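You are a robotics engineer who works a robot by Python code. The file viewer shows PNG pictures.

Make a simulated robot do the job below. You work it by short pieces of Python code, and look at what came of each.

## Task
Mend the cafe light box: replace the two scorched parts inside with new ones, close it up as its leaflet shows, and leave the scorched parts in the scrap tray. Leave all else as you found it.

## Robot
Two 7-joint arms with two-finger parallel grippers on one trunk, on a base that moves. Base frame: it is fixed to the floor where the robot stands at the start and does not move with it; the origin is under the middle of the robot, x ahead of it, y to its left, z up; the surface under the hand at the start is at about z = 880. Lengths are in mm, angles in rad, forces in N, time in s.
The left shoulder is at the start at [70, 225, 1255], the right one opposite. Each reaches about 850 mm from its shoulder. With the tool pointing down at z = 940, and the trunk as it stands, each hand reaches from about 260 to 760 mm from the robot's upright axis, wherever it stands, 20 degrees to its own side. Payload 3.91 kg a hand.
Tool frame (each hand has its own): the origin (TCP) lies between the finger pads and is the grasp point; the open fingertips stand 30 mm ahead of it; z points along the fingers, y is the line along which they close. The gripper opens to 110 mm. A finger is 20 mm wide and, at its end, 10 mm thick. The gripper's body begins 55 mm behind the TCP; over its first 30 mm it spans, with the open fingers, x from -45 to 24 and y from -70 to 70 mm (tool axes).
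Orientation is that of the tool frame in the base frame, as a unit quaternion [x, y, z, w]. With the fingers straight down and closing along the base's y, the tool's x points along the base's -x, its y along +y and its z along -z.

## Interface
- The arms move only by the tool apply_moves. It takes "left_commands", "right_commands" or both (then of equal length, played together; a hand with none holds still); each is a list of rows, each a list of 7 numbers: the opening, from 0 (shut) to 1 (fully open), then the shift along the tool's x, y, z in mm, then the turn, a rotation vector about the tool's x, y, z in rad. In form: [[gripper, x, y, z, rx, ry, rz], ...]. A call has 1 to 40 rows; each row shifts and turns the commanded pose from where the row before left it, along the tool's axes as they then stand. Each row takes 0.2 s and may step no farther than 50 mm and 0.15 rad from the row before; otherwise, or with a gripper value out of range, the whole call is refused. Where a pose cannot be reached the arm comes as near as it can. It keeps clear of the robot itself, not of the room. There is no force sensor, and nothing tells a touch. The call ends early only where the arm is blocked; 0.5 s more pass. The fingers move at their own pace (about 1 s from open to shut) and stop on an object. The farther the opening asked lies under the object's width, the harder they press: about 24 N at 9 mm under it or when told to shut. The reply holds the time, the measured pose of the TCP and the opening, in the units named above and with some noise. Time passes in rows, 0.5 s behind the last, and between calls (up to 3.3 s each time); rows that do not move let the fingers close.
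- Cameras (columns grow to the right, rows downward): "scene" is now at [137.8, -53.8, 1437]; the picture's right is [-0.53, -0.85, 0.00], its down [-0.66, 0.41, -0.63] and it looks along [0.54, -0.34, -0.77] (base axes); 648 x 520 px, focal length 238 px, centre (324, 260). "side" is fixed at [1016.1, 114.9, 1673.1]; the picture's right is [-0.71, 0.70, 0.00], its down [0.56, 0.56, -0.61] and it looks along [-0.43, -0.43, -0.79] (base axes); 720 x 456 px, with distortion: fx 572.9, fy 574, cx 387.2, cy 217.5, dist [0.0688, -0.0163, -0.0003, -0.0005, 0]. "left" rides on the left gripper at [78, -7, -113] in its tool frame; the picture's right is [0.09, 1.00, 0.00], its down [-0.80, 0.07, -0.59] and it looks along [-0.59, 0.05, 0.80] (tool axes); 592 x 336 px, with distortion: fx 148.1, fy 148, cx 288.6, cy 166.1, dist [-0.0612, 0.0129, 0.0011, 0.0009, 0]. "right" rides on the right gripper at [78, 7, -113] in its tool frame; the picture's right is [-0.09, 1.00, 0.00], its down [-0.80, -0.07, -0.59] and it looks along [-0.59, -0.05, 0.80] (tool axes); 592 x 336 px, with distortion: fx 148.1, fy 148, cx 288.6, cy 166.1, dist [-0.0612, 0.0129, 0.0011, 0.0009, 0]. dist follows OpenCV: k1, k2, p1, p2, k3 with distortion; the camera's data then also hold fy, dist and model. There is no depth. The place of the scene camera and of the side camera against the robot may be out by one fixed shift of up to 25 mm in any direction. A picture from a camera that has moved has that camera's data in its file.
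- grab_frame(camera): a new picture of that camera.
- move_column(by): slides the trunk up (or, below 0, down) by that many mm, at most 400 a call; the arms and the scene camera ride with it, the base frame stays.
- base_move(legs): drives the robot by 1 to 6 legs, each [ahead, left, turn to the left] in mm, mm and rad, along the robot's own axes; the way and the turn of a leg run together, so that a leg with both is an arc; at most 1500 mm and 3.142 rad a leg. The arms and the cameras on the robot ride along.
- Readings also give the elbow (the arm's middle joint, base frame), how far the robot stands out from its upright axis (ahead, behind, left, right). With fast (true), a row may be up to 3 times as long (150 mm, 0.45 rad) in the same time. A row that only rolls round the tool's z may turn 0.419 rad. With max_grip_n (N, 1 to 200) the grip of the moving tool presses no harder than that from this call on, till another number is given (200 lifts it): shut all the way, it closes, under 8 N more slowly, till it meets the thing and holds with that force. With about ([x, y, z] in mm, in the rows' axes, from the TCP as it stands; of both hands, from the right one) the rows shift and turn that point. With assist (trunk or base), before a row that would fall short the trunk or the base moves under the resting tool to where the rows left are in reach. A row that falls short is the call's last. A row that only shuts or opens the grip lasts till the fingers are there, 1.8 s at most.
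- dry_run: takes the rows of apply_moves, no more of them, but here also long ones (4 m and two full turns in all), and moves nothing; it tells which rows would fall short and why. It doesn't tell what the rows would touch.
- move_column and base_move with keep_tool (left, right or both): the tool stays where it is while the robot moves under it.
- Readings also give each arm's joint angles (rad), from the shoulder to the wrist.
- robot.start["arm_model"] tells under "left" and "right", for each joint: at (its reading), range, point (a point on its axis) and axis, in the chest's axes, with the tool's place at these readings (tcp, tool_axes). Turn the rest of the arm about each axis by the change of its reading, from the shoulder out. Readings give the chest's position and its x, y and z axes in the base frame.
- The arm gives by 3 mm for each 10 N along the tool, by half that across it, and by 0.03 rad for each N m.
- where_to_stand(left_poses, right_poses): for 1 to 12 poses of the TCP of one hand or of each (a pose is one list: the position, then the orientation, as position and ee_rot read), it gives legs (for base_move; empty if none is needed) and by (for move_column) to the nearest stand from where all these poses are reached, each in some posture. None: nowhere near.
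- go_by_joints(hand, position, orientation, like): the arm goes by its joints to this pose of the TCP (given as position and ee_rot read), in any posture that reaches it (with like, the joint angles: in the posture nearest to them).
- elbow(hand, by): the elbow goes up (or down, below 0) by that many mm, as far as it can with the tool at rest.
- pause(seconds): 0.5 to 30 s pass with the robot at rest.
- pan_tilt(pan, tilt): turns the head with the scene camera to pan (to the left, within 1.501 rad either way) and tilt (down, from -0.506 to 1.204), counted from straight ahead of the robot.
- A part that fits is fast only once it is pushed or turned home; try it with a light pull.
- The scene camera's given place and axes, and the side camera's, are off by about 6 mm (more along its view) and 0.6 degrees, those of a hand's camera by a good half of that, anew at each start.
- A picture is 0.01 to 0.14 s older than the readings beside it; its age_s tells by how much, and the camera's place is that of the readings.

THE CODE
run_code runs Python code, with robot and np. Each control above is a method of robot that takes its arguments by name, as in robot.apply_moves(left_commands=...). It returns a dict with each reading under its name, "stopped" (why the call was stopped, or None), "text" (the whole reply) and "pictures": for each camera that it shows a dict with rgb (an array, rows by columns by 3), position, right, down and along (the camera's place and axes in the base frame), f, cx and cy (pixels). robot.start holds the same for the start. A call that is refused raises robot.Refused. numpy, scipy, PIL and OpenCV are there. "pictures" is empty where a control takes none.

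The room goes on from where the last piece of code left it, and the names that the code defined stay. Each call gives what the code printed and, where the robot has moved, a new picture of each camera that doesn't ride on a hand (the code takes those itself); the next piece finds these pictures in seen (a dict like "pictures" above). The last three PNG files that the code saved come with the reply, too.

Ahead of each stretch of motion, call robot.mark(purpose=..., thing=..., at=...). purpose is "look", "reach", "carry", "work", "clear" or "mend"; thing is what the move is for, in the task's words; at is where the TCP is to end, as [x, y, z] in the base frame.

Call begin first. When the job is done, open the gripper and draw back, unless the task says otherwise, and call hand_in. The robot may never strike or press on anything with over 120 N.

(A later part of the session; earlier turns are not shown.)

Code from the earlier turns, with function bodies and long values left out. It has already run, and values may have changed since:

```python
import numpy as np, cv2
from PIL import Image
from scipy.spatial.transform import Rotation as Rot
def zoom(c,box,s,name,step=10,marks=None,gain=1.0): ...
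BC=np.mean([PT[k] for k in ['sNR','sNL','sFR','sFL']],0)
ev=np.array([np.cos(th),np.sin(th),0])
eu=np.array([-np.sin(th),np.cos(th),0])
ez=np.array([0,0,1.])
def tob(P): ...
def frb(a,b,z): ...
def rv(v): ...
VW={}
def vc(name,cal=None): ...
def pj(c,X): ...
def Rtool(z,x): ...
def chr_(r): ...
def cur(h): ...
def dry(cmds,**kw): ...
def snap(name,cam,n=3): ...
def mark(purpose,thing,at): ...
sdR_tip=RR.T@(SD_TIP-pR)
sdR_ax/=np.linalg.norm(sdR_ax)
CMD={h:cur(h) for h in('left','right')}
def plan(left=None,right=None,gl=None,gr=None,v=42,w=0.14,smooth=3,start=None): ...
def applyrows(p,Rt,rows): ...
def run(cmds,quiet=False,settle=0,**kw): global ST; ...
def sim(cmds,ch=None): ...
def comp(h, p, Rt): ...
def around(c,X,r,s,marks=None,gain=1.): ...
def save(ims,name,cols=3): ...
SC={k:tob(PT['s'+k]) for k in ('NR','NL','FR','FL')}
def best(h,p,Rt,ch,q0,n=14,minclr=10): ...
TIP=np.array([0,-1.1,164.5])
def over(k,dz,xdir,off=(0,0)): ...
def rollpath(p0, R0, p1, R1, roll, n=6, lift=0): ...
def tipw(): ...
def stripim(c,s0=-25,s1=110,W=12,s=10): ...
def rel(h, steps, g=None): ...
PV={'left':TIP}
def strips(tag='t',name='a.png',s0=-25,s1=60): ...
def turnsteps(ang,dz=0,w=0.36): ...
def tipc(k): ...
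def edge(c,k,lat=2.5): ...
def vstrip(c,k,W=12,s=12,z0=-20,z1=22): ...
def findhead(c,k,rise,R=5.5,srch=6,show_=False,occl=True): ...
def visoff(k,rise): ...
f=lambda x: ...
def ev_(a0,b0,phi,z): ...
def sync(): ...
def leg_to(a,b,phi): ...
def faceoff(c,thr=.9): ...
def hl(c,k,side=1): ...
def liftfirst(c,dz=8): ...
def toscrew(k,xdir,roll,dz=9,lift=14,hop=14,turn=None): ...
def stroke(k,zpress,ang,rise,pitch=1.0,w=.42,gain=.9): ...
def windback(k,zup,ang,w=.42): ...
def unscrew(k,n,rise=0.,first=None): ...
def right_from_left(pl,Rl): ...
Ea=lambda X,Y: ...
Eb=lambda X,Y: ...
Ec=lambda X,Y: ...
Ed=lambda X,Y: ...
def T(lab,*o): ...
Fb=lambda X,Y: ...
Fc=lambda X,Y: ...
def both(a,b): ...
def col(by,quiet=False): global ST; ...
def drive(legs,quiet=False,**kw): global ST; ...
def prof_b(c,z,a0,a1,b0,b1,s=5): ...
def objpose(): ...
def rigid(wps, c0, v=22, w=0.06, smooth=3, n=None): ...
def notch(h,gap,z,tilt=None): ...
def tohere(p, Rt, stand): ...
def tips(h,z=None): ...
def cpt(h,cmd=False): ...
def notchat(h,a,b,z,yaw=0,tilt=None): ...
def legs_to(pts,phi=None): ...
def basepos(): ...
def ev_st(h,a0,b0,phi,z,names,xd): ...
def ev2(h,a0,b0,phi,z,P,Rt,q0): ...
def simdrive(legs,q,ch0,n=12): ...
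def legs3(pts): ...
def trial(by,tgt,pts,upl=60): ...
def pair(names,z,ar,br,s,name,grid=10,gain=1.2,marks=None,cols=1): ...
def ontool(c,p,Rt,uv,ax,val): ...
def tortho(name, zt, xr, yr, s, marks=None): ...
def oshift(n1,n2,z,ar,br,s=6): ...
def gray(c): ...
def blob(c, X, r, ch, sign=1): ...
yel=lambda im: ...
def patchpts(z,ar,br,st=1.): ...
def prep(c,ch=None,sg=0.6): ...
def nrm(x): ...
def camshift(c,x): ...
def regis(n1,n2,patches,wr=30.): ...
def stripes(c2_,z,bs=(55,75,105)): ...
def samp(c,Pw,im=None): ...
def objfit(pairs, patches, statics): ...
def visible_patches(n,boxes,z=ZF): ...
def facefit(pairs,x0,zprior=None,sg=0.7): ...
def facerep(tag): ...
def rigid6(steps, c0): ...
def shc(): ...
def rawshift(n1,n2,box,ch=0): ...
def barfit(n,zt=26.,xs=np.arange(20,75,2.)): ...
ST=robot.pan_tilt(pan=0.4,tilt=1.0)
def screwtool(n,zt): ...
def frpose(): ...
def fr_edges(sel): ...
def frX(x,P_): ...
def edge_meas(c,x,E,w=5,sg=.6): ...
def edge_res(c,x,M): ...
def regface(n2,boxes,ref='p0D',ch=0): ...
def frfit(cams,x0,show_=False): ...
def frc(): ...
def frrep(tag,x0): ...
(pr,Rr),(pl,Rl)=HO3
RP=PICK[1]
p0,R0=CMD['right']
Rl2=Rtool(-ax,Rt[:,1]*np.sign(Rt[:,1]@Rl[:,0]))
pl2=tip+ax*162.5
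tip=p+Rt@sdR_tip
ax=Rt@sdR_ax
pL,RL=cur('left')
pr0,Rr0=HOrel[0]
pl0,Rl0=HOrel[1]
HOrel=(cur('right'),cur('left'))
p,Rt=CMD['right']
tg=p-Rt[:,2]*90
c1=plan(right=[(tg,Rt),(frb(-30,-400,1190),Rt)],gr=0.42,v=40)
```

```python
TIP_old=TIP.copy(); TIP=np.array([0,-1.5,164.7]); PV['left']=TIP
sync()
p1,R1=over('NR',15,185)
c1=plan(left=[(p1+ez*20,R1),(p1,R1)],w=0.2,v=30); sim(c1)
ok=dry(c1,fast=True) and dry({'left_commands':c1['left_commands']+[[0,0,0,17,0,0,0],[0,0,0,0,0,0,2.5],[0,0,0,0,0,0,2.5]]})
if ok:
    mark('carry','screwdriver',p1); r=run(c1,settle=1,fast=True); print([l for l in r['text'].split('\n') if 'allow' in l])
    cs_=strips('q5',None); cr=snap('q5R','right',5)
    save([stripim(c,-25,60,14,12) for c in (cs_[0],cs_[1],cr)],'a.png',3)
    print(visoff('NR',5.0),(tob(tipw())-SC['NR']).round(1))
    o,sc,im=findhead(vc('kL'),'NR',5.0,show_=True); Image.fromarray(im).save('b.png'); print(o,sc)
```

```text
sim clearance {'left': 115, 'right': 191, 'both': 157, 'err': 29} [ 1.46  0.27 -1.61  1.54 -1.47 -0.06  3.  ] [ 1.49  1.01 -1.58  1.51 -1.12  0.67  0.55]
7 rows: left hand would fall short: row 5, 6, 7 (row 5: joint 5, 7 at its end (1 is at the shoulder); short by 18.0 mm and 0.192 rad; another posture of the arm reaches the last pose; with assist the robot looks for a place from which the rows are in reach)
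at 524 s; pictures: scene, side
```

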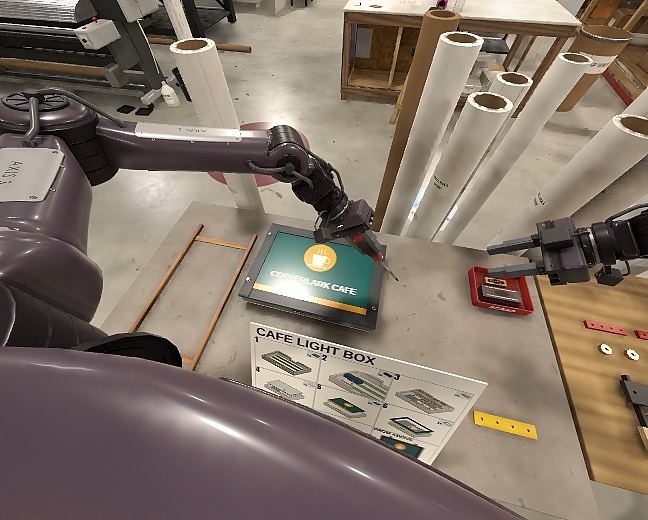

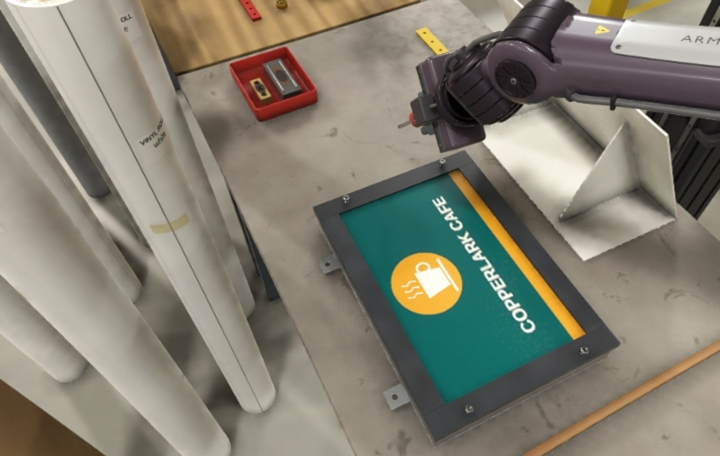

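```python
ch=chr_(ST); X0={}
for k in ('NR','FR','FL','NL'):
    p1,R1=over(k,5,90); m,q=best('left',p1,R1,ch,[1.7,0.4,-2.0,1.2,-1.3,0.2,1.5],n=24); X0[k]=90+np.degrees(2.62-q[6]); print(k,round(m,2),q.round(2),round(X0[k]))
p1,R1=over('NR',15,X0['NR'])
c1=plan(left=[(p1+ez*12,R1),(p1,R1)],w=0.2,v=30); sim(c1)
ok=dry(c1,fast=True) and dry({'left_commands':c1['left_commands']+[[0,0,0,17,0,0,0],[0,0,0,0,0,0,2.5],[0,0,0,0,0,0,2.5]]})
if ok:
    mark('carry','screwdriver',p1); r=run(c1,settle=1,fast=True); print([l for l in r['text'].split('\n') if 'allow' in l])
    cs_=strips('q5',None); cr=snap('q5R','right',5)
    save([stripim(c,-25,60,14,12) for c in (cs_[0],cs_[1],cr)],'a.png',3)
    print(visoff('NR',5.0),(tob(tipw())-SC['NR']).round(1))
    o,sc,im=findhead(vc('kL'),'NR',5.0,show_=True); Image.fromarray(im).save('b.png'); print(o,sc)
```

```text
NR 0.44 [ 1.89  0.11 -2.12  1.73 -1.02  0.23  1.75] 140
FR 0.31 [ 1.7  -0.09 -2.22  0.84 -1.14  0.53  1.16] 174
FL 0.3 [ 1.84  0.86 -2.25  1.28 -1.17  0.3   0.57] 207
NL 0.16 [ 2.15  1.4  -2.4   2.05 -1.3  -0.04  0.75] 197
sim clearance {'left': 112, 'right': 191, 'both': 171, 'err': 0} [ 1.76  0.19 -1.93  1.71 -1.23  0.13  2.54] [ 1.49  1.01 -1.58  1.51 -1.12  0.67  0.55]
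9 rows: every row is in reach
12 rows: every row is in reach
left box [ -92.2 -187.7 1120.1] z [ 0.004 -0.003 -1.   ] xdir 139.8 gap 29.0 q [ 1.76  0.22 -1.92  1.75 -1.24  0.12  2.55] clr 110
right box [ -29.2 -400.9 1186.8] z [ 0.048  0.706 -0.707] xdir -94.7 gap 46.5 q [ 1.5   1.02 -1.57  1.53 -1.12  0.66  0.56] clr 189
base [-508.2 -123.4] phi -9.0 chest z 1427.0 t 527.3 stopped None
meas-cmd {'left': ([-0.7, 1.7, 0.6], [-3.0, -4.0, -4.0]), 'right': ([2.2, -0.1, -1.6], [0.0, 0.0, 0.0])}
["left joints allow a turn about the tool's z of: [5.934, -0.524]"]
strip right = [-0.59 -0.81  0.  ]
strip right = [-0.82  0.57 -0.  ]
strip right = [-0.26 -0.97  0.  ]
strip right = [-0.59 -0.81  0.  ]
strip right = [-0.82  0.57 -0.  ]
strip right = [0.99 0.13 0.  ]
(array([ 0.792, -2.278]), np.float64(6.56679252601633)) [-0.1  1.3 15.6]
[ 1.4 -1.6] 6.56679252601633
at 527 s; pictures: scene, side, a.png, b.png
```

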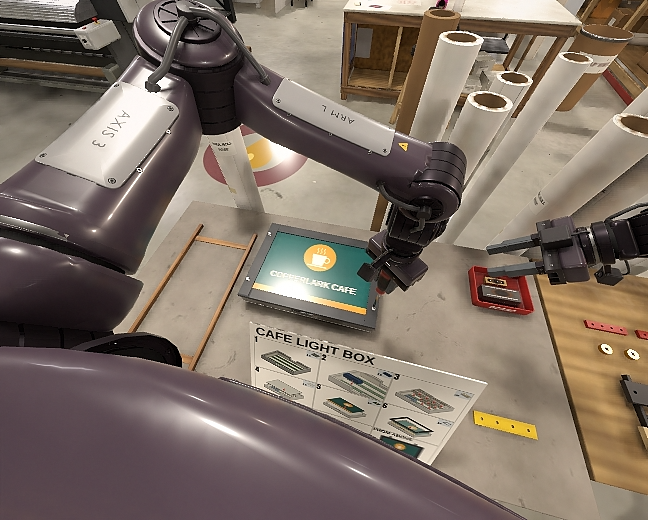

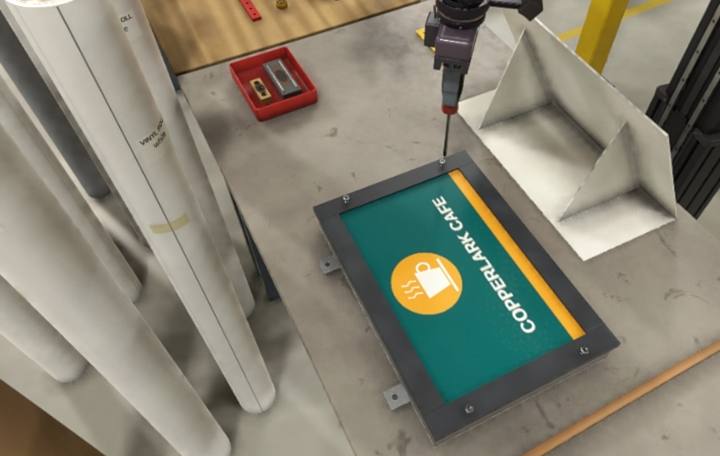

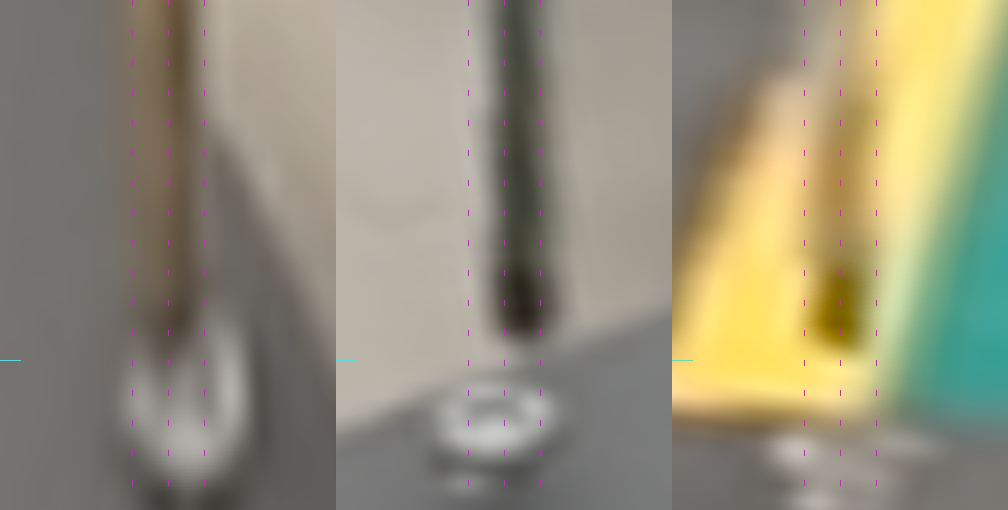

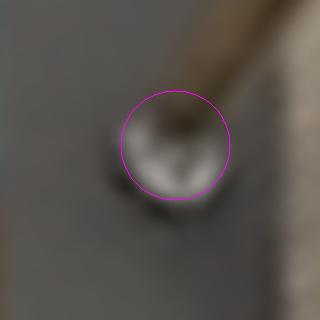

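```python
BIAS=np.array([-0.7,0,0]); LOG={}
def headoff(k,n2,n1='p8D',z=944.6):
    # sinking of the head from its shift in the side picture
    s=SC[k]; d,cc=oshift(n1,n2,z,(s[0]-8,s[0]+8),(s[1]-8,s[1]+8),6); o=tob(vc(n2)['position']); g=(o[:2]-s[:2])/(o[2]-z); return round(float(d@g/(g@g)),2),round(float((d[0]*g[1]-d[1]*g[0])/np.linalg.norm(g)),2),cc
k='NR'; rise=5.0; ims=[vstrip(vc('q5D'),k)]
mark('work','frame screws',frb(*SC[k])+ez*163)
stroke(k,-3.8+rise,-1.5*np.pi,rise); rise-=.75; ims.append(vstrip(vc('kD'),k))
windback(k,6.0+rise,1.5*np.pi); ims.append(vstrip(vc('kD'),k)); print(headoff(k,'kD'))
stroke(k,-3.8+rise,-1.5*np.pi,rise); rise-=.75; ims.append(vstrip(vc('kD'),k))
windback(k,6.0+rise,1.5*np.pi); ims.append(vstrip(vc('kD'),k)); print(headoff(k,'kD'))
save(ims,'a.png',5)
```

```text
NR corr [ 1.  -2.4] 6.3 | after: off [-0.6 -0.8] 8.0 meas [0.6 0.1 1.4] cmd [ 0.9 -2.2 -0.1] rise 3.8 q7 -1.958 yawerr -0.004
   wound back: z 12.3 rise 4.4
(0.95, -0.23, 0.922)
NR corr [-1.6  0.5] 6.1 | after: off [-0.6 -0. ] 7.3 meas [0.8 0.1 1.3] cmd [-0.6 -1.8 -1.4] rise 3.8 q7 -1.963 yawerr -0.010
   wound back: z 10.4 rise 4.2
(1.39, -0.44, 0.853)
at 544 s; pictures: scene, side, a.png
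```

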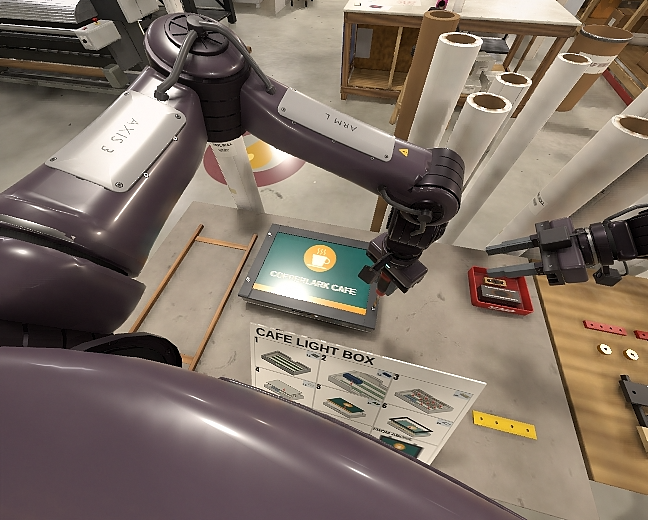

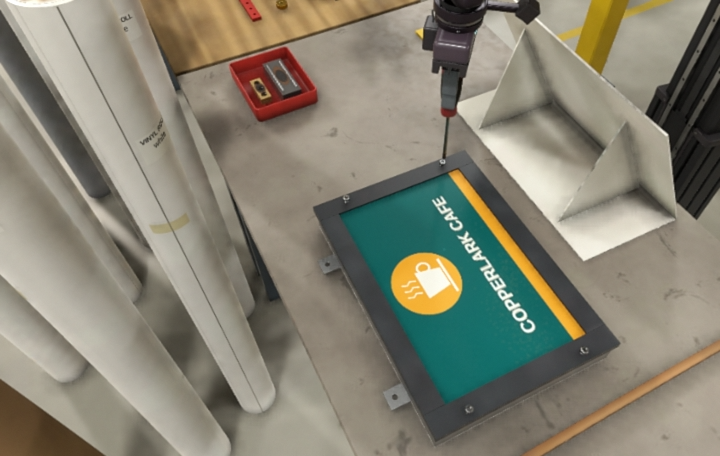

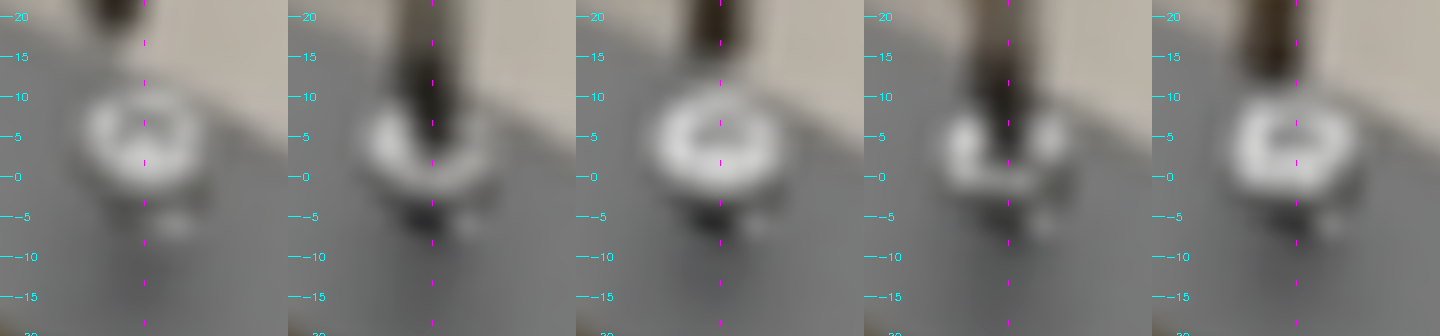

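```python
ims=[]
for i in range(4):
    if i: windback(k,5.5+rise,1.5*np.pi); ims.append(vstrip(vc('kD'),k)); print('   sunk',headoff(k,'kD'))
    stroke(k,-5.2+rise,-1.5*np.pi,rise); rise-=.75
    if abs(LOG[k][-1]['ye'])>0.03: break
ims.append(vstrip(vc('kD'),k)); ims.append(vstrip(vc('D'),k)); print(rise)
save(ims,'a.png',5)
```

```text
NR corr [ 0.6 -1.7] 6.9 | after: off [-0.8 -0.2] 8.3 meas [ 1.8  1.3 -0.1] cmd [-0.  -3.3 -3.5] rise 3.5 q7 -1.962 yawerr -0.004
   wound back: z 8.3 rise 3.7
   sunk (2.37, -0.28, 0.854)
NR corr [1.2 0.1] 6.4 | after: off [-0.8 -0.3] 8.5 meas [ 1.2  1.2 -0.1] cmd [ 1.1 -3.3 -4.1] rise 2.0 q7 -1.974 yawerr -0.002
   wound back: z 7.4 rise 3.1
   sunk (2.72, 0.0, 0.836)
NR corr [-0.7  0.8] 7.7 | after: off [-1.2 -0.7] 10.0 meas [ 1.9 -0.3 -2.6] cmd [ 0.4 -2.5 -5.4] rise 1.1 q7 -1.96 yawerr 0.003
   wound back: z 7.0 rise 1.5
Traceback (most recent call last):
  File "code160", line 3, in <module>
    if i: windback(k,5.5+rise,1.5*np.pi); ims.append(vstrip(vc('kD'),k)); print('   sunk',headoff(k,'kD'))
                                                                                          ~~~~~~~^^^^^^^^
  File "code159", line 4, in headoff
    s=SC[k]; d,cc=oshift(n1,n2,z,(s[0]-8,s[0]+8),(s[1]-8,s[1]+8),6); o=tob(vc(n2)['position']); g=(o[:2]-s[:2])/(o[2]-z); return round(float(d@g/(g@g)),2),round(float((d[0]*g[1]-d[1]*g[0])/np.linalg.norm(g)),2),cc
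                  ~~~~~~^^^^^^^^^^^^^^^^^^^^^^^^^^^^^^^^^^^^^^^^^^^
  File "code101", line 3, in oshift
    W=np.eye(2,3,dtype=np.float32); cc,W=cv2.findTransformECC(A,B,W,cv2.MOTION_TRANSLATION,(3,200,1e-6),None,5)
                                         ~~~~~~~~~~~~~~~~~~~~^^^^^^^^^^^^^^^^^^^^^^^^^^^^^^^^^^^^^^^^^^^^^^^^^^
cv2.error: OpenCV(4.12.0) /io/opencv/modules/video/src/ecc.cpp:589: error: (-7:Iterations do not converge) The algorithm stopped before its convergence. The correlation is going to be minimized. Images may be uncorrelated or non-overlapped in function 'findTransformECC'
at 567 s; pictures: scene, side
```

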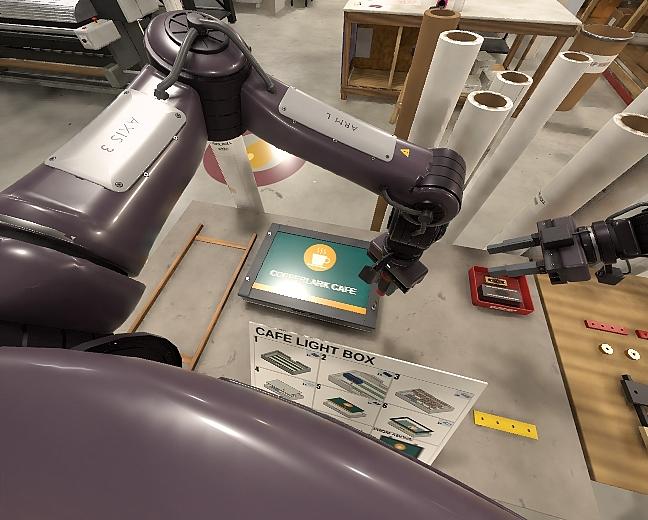

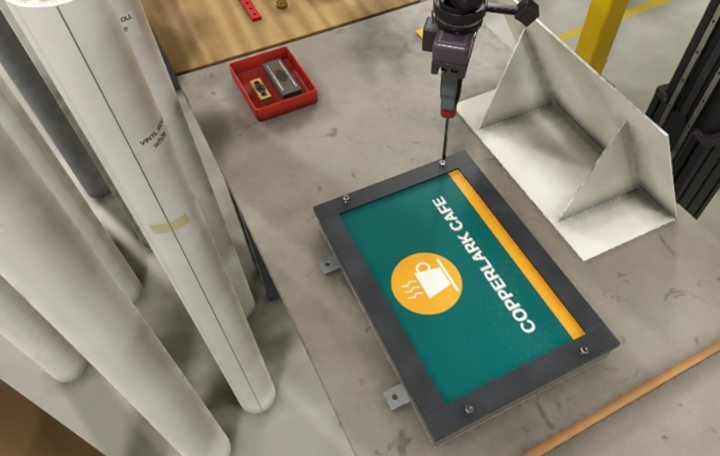

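```python
def headrise(k,n2,n1='D',z0=0.):
    # height of the head over its original (tight) height, from the side picture; the half towards the camera only
    c1_,c2_=vc(n1),vc(n2); s=SC[k]; o=tob(c2_['position']); g=(o[:2]-s[:2]); g/=np.linalg.norm(g); t=np.array([-g[1],g[0]])
    U,V=np.meshgrid(np.arange(1.5,9,.25),np.arange(-7.5,7.6,.25)); P_=s[:2]+U.ravel()[:,None]*g+V.ravel()[:,None]*t
    W=BC+P_[:,:1]*ev+P_[:,1:]*eu+(s[2]+z0)*ez; i1,i2=prep(c1_,None,.4),prep(c2_,None,.4); r=nrm(samp(c1_,W,i1))
    zs=np.arange(-2,7.01,.1); sc=[np.mean(nrm(samp(c2_,W+(z-z0)*ez,i2))*r) for z in zs]; return round(float(zs[np.argmax(sc)]),1),round(float(max(sc)),2)
for j,L_ in enumerate(LOG[k]): VW['tmp']=dict(cam='side',pic=VW['kD']['pic']); 
print('loose',headrise(k,'p8D'),'now',headrise(k,'kD'),headrise(k,'kD','p8D',5.))
ims=[vstrip(vc('kD'),k)]
stroke(k,-6+rise,-1.5*np.pi,rise); rise-=.75; print(rise,headrise(k,'kD'),headrise(k,'kD','p8D',5.))
ims+=[vstrip(vc('kD'),k),vstrip(vc('D'),k)]; save(ims,'a.png',3)
```

```text
loose (5.2, 0.95) now (1.4, 0.98) (1.2, 0.9)
NR corr [ 1.5 -0.4] 5.8 | after: off [-0.8 -0.3] 10.1 meas [ 0.7 -0.3 -1.4] cmd [ 1.7 -2.9 -6. ] rise 1.0 q7 -1.983 yawerr -0.002
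0.5 (0.2, 0.78) (0.1, 0.8)
at 572 s; pictures: scene, side, a.png
```

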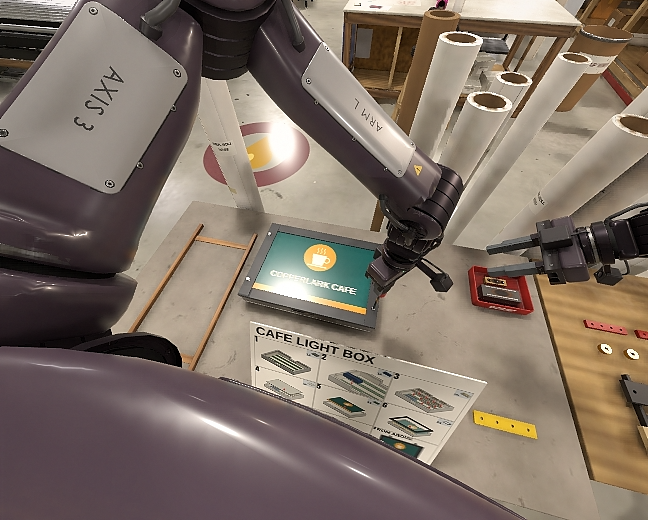

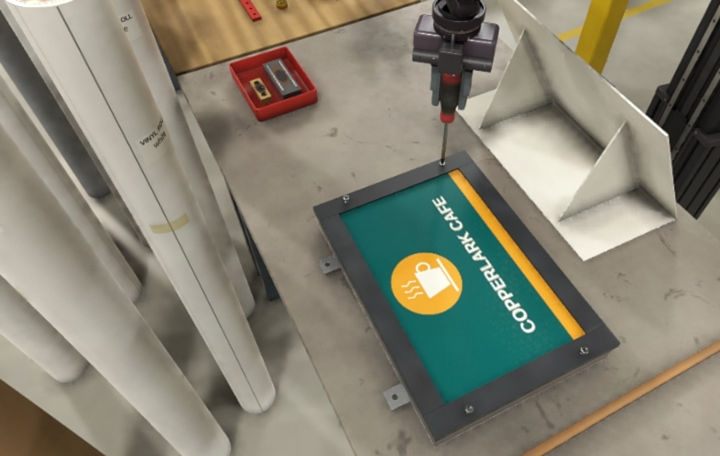

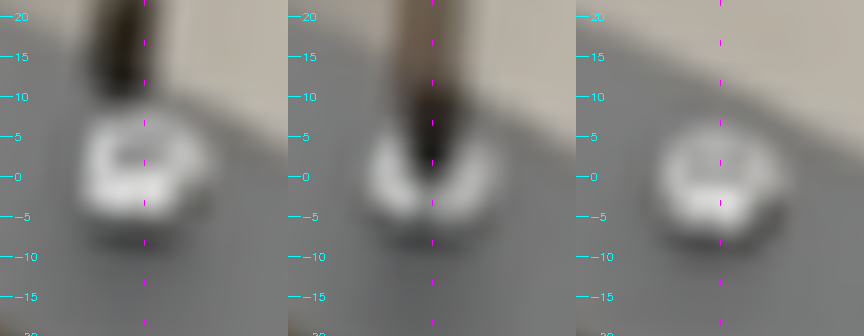

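```python
def turnon(k,ang,dz=None,w=.3):
    r=run(rel('left',turnsteps(ang,dz=ang/2/np.pi if dz is None else dz,w=w)),fast=True,quiet=True)
    ye=Rot.from_matrix(cur('left')[1]@CMD['left'][1].T).as_rotvec()[2]; snap('kD','side',6); cl=snap('kL','left',3)
    print('  turn %.0f'%np.degrees(ang),'yawerr %.3f'%ye,'gap',ST['left_finger_gap'],'meas',(tob(tipw())-SC[k]).round(1),'cmd',tipc(k).round(1),'rise',headrise(k,'kD'),'q7',ST['left_joint angles'][6],r['stopped'])
    return ye,ST['left_finger_gap'],zoom(cl,(265,95,315,185),4,None,20)
windback(k,5.5+rise,1.5*np.pi); print(headrise(k,'kD')); D_before=vc('kD')
stroke(k,-7+rise,-np.radians(120),rise); ims=[zoom(vc('kL'),(265,95,315,185),4,None,20)]; print(ST['left_finger_gap'])
for i in range(4):
    ye,g,im=turnon(k,-np.radians(35)); ims.append(im)
    if abs(ye)>.025 or g>29.8 or ST['stopped']: break
save(ims,'a.png',5)
```

```text
wound back: z 5.6 rise 1.2
(0.9, 0.94)
NR corr [-1.7  0.5] 6.5 | after: off [ 1.1 -0.4] 6.0 meas [-1.3  0.6 -2. ] cmd [ 0.2 -2.5 -8.5] rise 0.3 q7 0.585 yawerr 0.005
29.0
  turn -35 yawerr 0.002 gap 29.0 meas [-0.7  2.2 -2.7] cmd [ 0.2 -2.5 -8.6] rise (-0.7, 0.77) q7 0.019 None
  turn -35 yawerr 0.006 gap 29.0 meas [ 0.1  2.3 -2.8] cmd [ 0.2 -2.5 -8.7] rise (-0.8, 0.87) q7 -0.59 None
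  turn -35 yawerr 0.007 gap 29.0 meas [-0.1  0.6 -3.6] cmd [ 0.2 -2.5 -8.8] rise (-0.8, 0.94) q7 -1.183 None
  turn -35 yawerr -0.001 gap 29.0 meas [ 0.2 -0.5 -3.7] cmd [ 0.2 -2.5 -8.9] rise (-1.2, 0.89) q7 -1.798 None
at 583 s; pictures: scene, side, a.png
```

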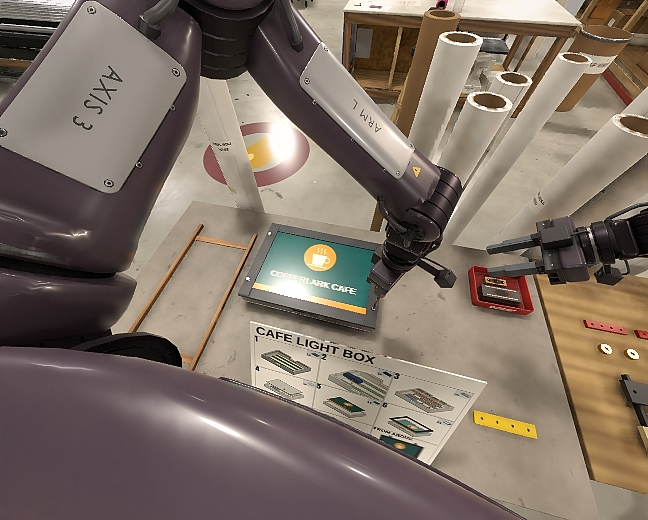

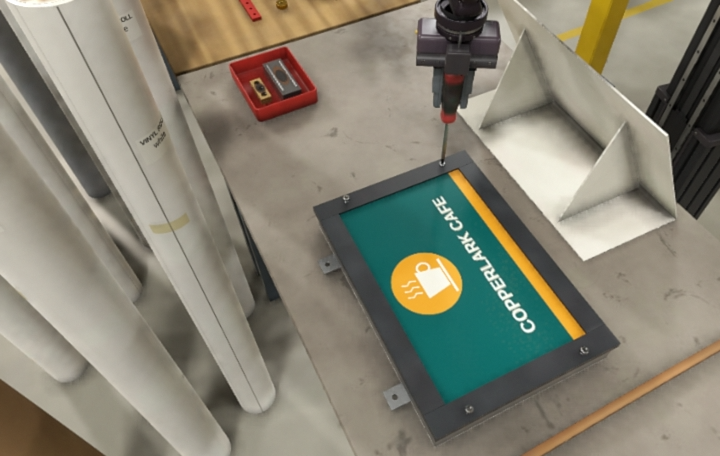

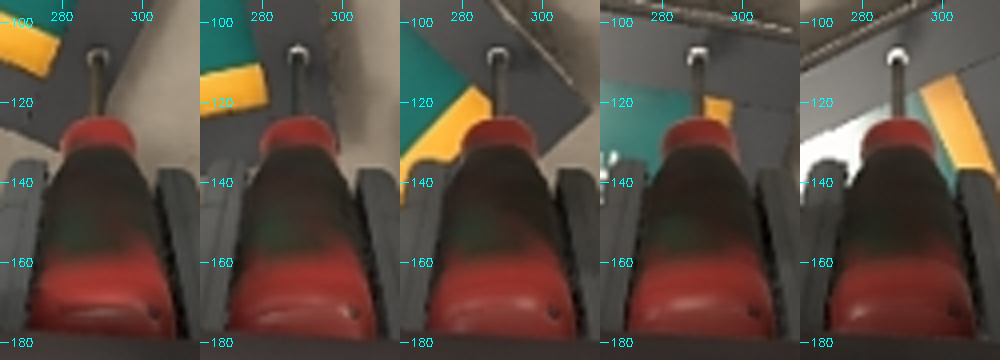

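```python
windback(k,7,np.radians(260)); snap('r1D','side',16); print(headrise(k,'r1D'))
ims=[vstrip(D_before,k),vstrip(vc('r1D'),k),vstrip(vc('D'),k)]; save(ims,'a.png',3)
print([n for n in VW if VW[n]['cam']=='side'][:25])
for n in ('D','D5','D6','n1D','n2D','n3D'):
    if n in VW: print(n,headrise(k,n),headrise(k,'r1D',n))
save([around(vc(n),frb(*SC[k]),9,24,None,1.3) for n in ('D','r1D','p8D')],'b.png',3)
```

```text
wound back: z 4.7 rise -0.2
(-0.2, 0.97)
['D', 'D2', 'tmp', 'D4', 'D5', 'D6', 'n1D', 'n2D', 'n3D', 'n4D', 'n5D', 'kD', 'n6D', 'n7D', 'n8D', 'r1D', 'r2D', 'r3D', 'D8', 'f1D', 'f3D', 'f4D', 'f6D', 'g1D', 'g7D']
D (0.0, 1.0) (-0.2, 0.97)
D5 (0.0, 1.0) (-0.2, 0.96)
D6 (0.0, 1.0) (-0.2, 0.96)
n1D (0.0, 1.0) (-0.2, 0.97)
n2D (0.0, 1.0) (-0.2, 0.97)
n3D (0.0, 1.0) (-0.2, 0.97)
at 586 s; pictures: scene, side, a.png, b.png
```

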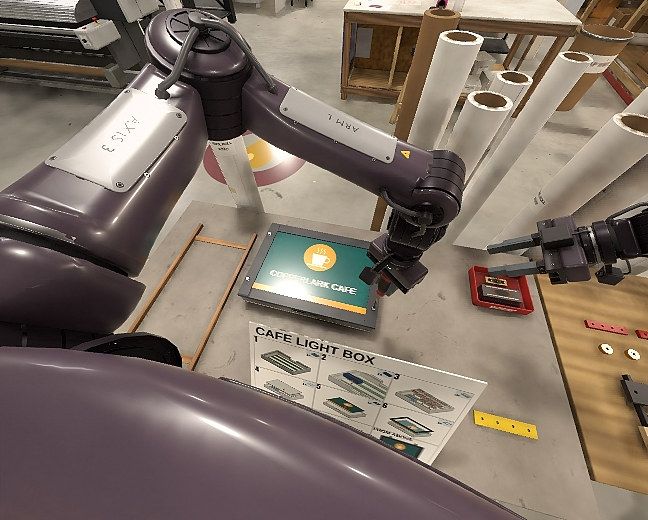

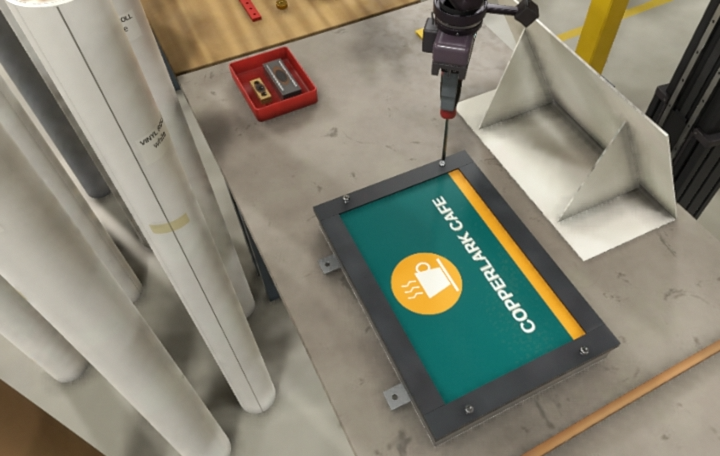

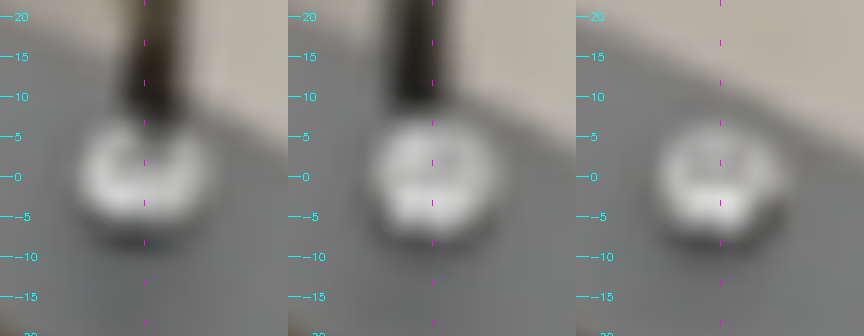

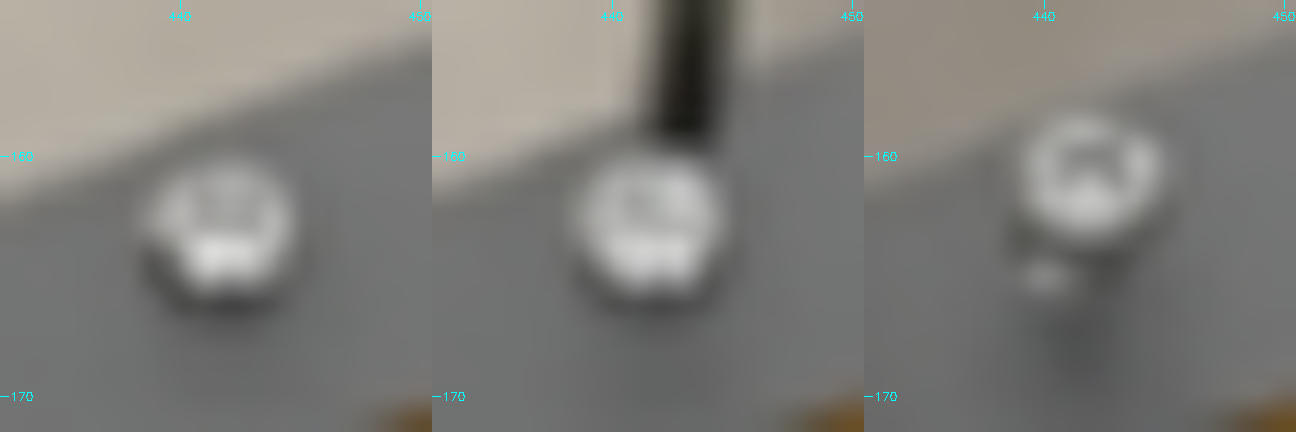

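```python
stroke(k,-7,-np.radians(50),0.); print(ST['left_finger_gap']); ims=[zoom(vc('kL'),(265,95,315,185),4,None,20)]
for i in range(2):
    ye,g,im=turnon(k,-np.radians(35),dz=0); ims.append(im)
    if abs(ye)>.025 or g>29.8 or ST['stopped']: break
save(ims,'a.png',3)
```

```text
NR corr [ 0.9 -0. ] 6.9 | after: off [0.7 0.5] 5.4 meas [-0.7 -0.8 -1.6] cmd [ 1.  -2.5 -7.5] rise -1.0 q7 1.71 yawerr -0.002
29.0
  turn -35 yawerr -0.003 gap 29.0 meas [-0.9 -0.2 -1.7] cmd [ 1.  -2.5 -7.5] rise (-1.6, 0.83) q7 1.152 None
  turn -35 yawerr -0.001 gap 29.0 meas [-0.2  0.6 -1.5] cmd [ 1.  -2.5 -7.5] rise (-1.2, 0.74) q7 0.604 None
at 591 s; pictures: scene, side, a.png
```

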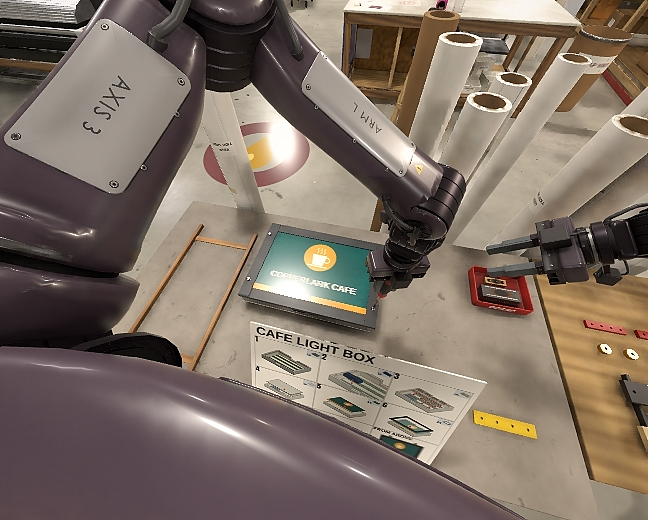

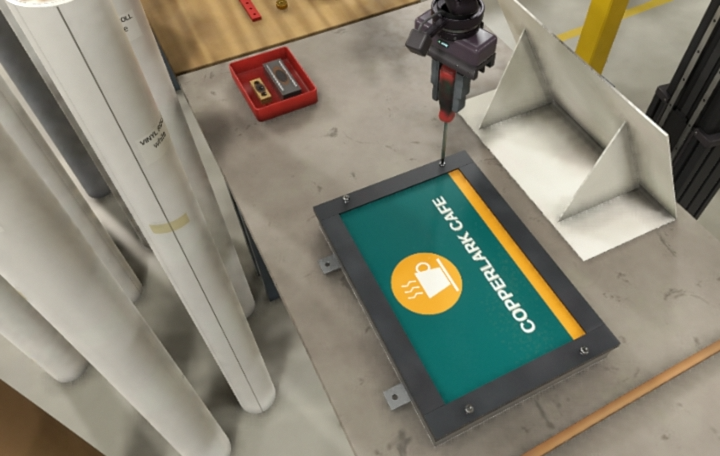

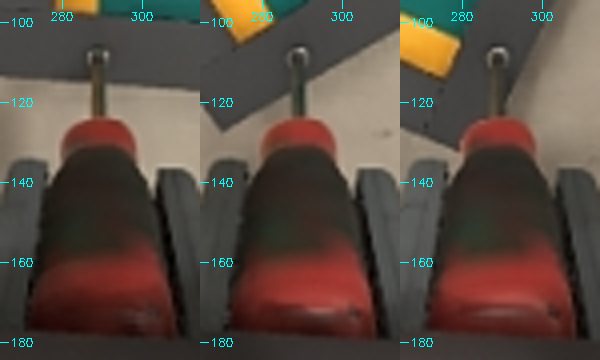

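```python
def toscrew2(k,xdir,roll,dz=14,hop=20,lift=8):
    p0,R0=CMD['left']; p1,R1=over(k,dz,xdir)
    up_=rel('left',[(0,0,hop*.4,0),(0,0,hop*.6,0)])['left_commands']; s0=applyrows(p0,R0,up_)[-1]
    c=plan(left=rollpath(*s0,p1,R1,roll,lift=lift),w=0.4,v=40,start={'left':s0}); c['left_commands']=up_+c['left_commands']; sim(c)
    ok=dry(c,fast=True) and dry({'left_commands':c['left_commands']+[[0,0,0,17,0,0,0],[0,0,0,0,0,0,2.45],[0,0,0,0,0,0,2.45]]})
    return c,p1,ok
c1,p1,ok=toscrew2('FR',X0['FR'],-2.7,hop=22)
if ok:
    mark('carry','screwdriver',p1); r=run(c1,fast=True,settle=1); print([l for l in r['text'].split('\n') if 'allow' in l])
    snap('r2D','side',16); print('NR',headrise('NR','r2D'),headrise('NR','r2D','r1D'))
    save([around(vc(n),frb(*SC['NR']),9,24,None,1.3) for n in ('D','r1D','r2D')],'b.png',3)
    cs_=strips('r3',None); save([stripim(c,-25,60,14,12) for c in cs_[:2]],'a.png',2)
    print(visoff('FR',5.0),(tob(tipw())-SC['FR']).round(1),headrise('FR','r2D'))
```

```text
sim clearance {'left': 123, 'right': 191, 'both': 151, 'err': 0} [ 1.64 -0.06 -2.    0.76 -1.31  0.36  2.47] [ 1.51  1.   -1.61  1.51 -1.1   0.68  0.56]
12 rows: every row is in reach
15 rows: every row is in reach
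left box [  85.4 -188.3 1119.6] z [-0.     0.004 -1.   ] xdir 173.5 gap 29.0 q [ 1.65 -0.01 -1.95  0.85 -1.33  0.3   2.49] clr 229
right box [ -30.3 -401.3 1186.6] z [ 0.049  0.707 -0.705] xdir -94.8 gap 46.5 q [ 1.51  1.02 -1.6   1.54 -1.1   0.67  0.57] clr 189
base [-508.2 -123.4] phi -9.0 chest z 1428.4 t 594.3 stopped None
meas-cmd {'left': ([-2.3, 1.1, 1.5], [4.0, 0.0, -4.0]), 'right': ([1.1, -0.6, -1.8], [2.0, -1.0, -2.0])}
["left joints allow a turn about the tool's z of: [5.934, -0.524]"]
NR (0.1, 1.0) (0.3, 0.97)
strip right = [-0.04 -1.   -0.  ]
strip right = [-0.94  0.34  0.  ]
strip right = [-0.16 -0.99 -0.  ]
strip right = [-0.04 -1.   -0.  ]
strip right = [-0.94  0.34  0.  ]
(array([ 1.645, -1.872]), np.float64(7.834226923218296)) [-2.3  1.8 15.5] (5.5, 0.86)
at 594 s; pictures: scene, side, b.png, a.png
```

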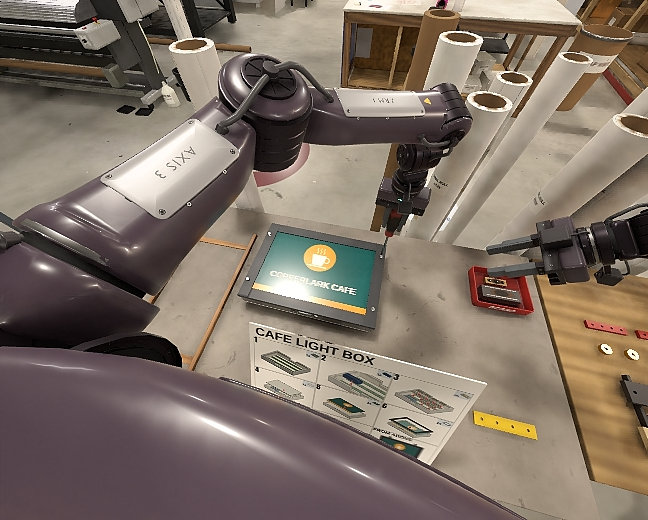

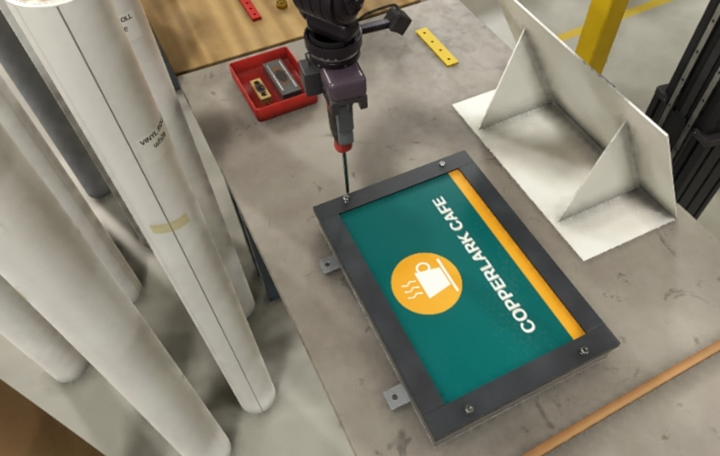

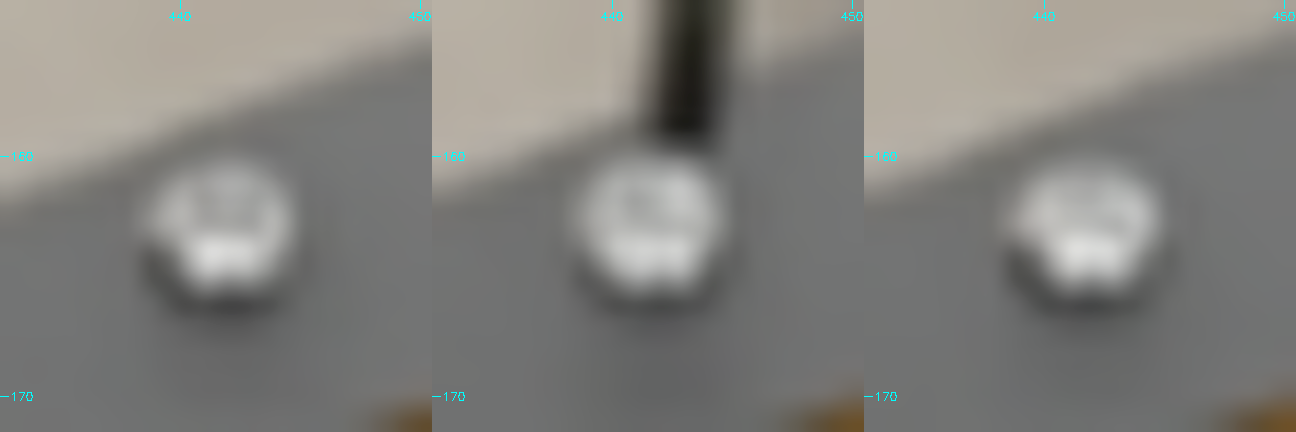

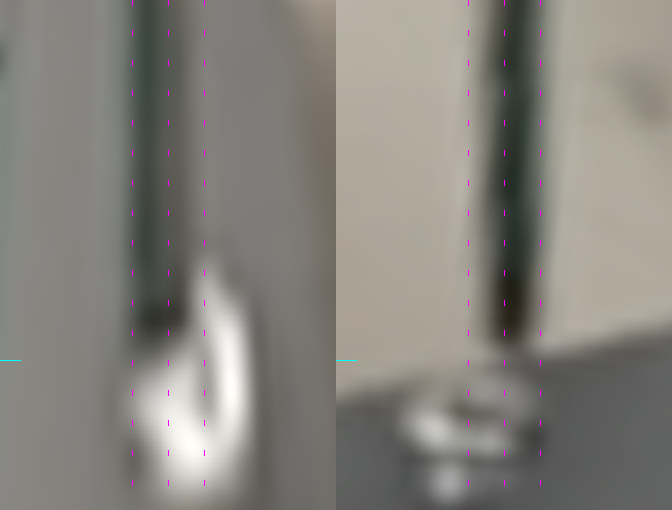

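```python
BIAS=np.array([0.1,0.4,0])
def tighten(k,n,rise,first=True,last=None):
    ims=[]
    for i in range(n):
        if i or not first:
            windback(k,6+rise,1.5*np.pi); h=headrise(k,'kD'); h2=headrise(k,'kD','p0D' if 0 else 'p8D',5.); print('   expect %.2f'%rise,h,h2); ims.append(vstrip(vc('kD'),k))
        ang=1.5*np.pi if (last is None or i<n-1) else np.radians(last)
        stroke(k,-5.3+rise,-ang,rise,pitch=1.0 if rise>.8 else .6); rise=max(0,rise-ang/2/np.pi)
    if ims: save(ims,'a.png',min(6,len(ims)))
    return rise
k='FR'; mark('work','frame screws',frb(*SC[k])+ez*163)
rise=tighten(k,3,5.0)
```

```text
FR corr [ 2.  -2.6] 8.0 | after: off [-0.1  0.6] 8.4 meas [0.5 1.  2. ] cmd [ 1.8 -2.3 -2.5] rise -2.6 q7 -2.007 yawerr -0.000
   wound back: z 9.9 rise 5.0
   expect 4.25 (4.2, 0.77) (4.0, 0.97)
FR corr [ 0.6 -1.1] 7.5 | after: off [-0.2  1.4] 9.2 meas [ 1.8 -0.5  0.1] cmd [ 2.4 -3.3 -3.4] rise -2.7 q7 -2.075 yawerr -0.003
   wound back: z 10.2 rise -2.7
   expect 3.50 (3.8, 0.88) (3.5, 0.91)
FR corr [0.1 0.3] 9.3 | after: off [-0.1  2. ] 7.1 meas [ 0.5 -1.6  0.2] cmd [ 2.4 -3.  -4.3] rise -2.7 q7 -2.044 yawerr 0.002
at 614 s; pictures: scene, side, a.png
```

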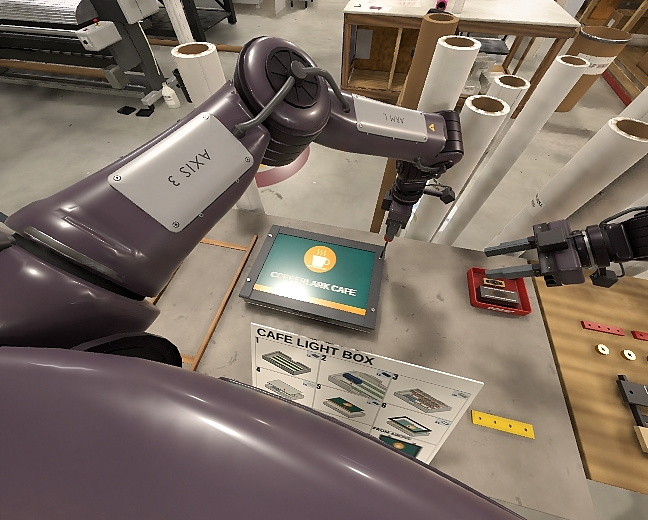

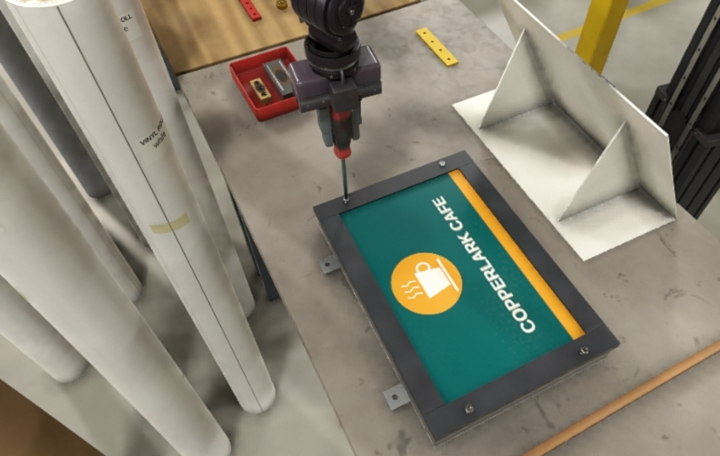

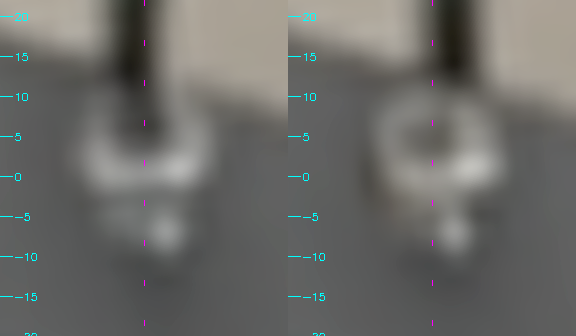

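```python
rise=tighten(k,4,rise,first=False,last=305)
```

```text
wound back: z 7.4 rise 3.0
   expect 2.75 (3.2, 0.84) (3.1, 0.95)
FR corr [-0.9 -0. ] 9.5 | after: off [-0.2  0.9] 8.1 meas [ 1.2 -0.4 -1.5] cmd [ 1.6 -3.  -3.9] rise 2.7 q7 -2.039 yawerr 0.002
   wound back: z 8.8 rise 2.7
   expect 2.00 (2.4, 0.79) (2.1, 0.95)
FR corr [0.8 0.3] 8.3 | after: off [-0.1  1.4] 9.5 meas [ 1.5  0.7 -1.2] cmd [ 2.3 -2.8 -4.7] rise 1.8 q7 -2.103 yawerr -0.006
   wound back: z 7.9 rise 1.8
   expect 1.25 (1.2, 0.89) (1.7, 0.81)
FR corr [0.  0.1] 9.0 | after: off [-0.2  1.7] 9.2 meas [ 0.8 -1.2 -2.1] cmd [ 2.3 -2.7 -6.4] rise 0.2 q7 -2.035 yawerr -0.006
   wound back: z 3.7 rise 0.6
   expect 0.50 (0.8, 0.94) (0.8, 0.83)
FR corr [ 0.6 -0.1] 6.5 | after: off [1.6 2.4] 6.4 meas [ 0.2 -1.2 -2.3] cmd [ 2.9 -2.8 -4.3] rise 0.1 q7 -2.611 yawerr -0.008
at 647 s; pictures: scene, side, a.png
```

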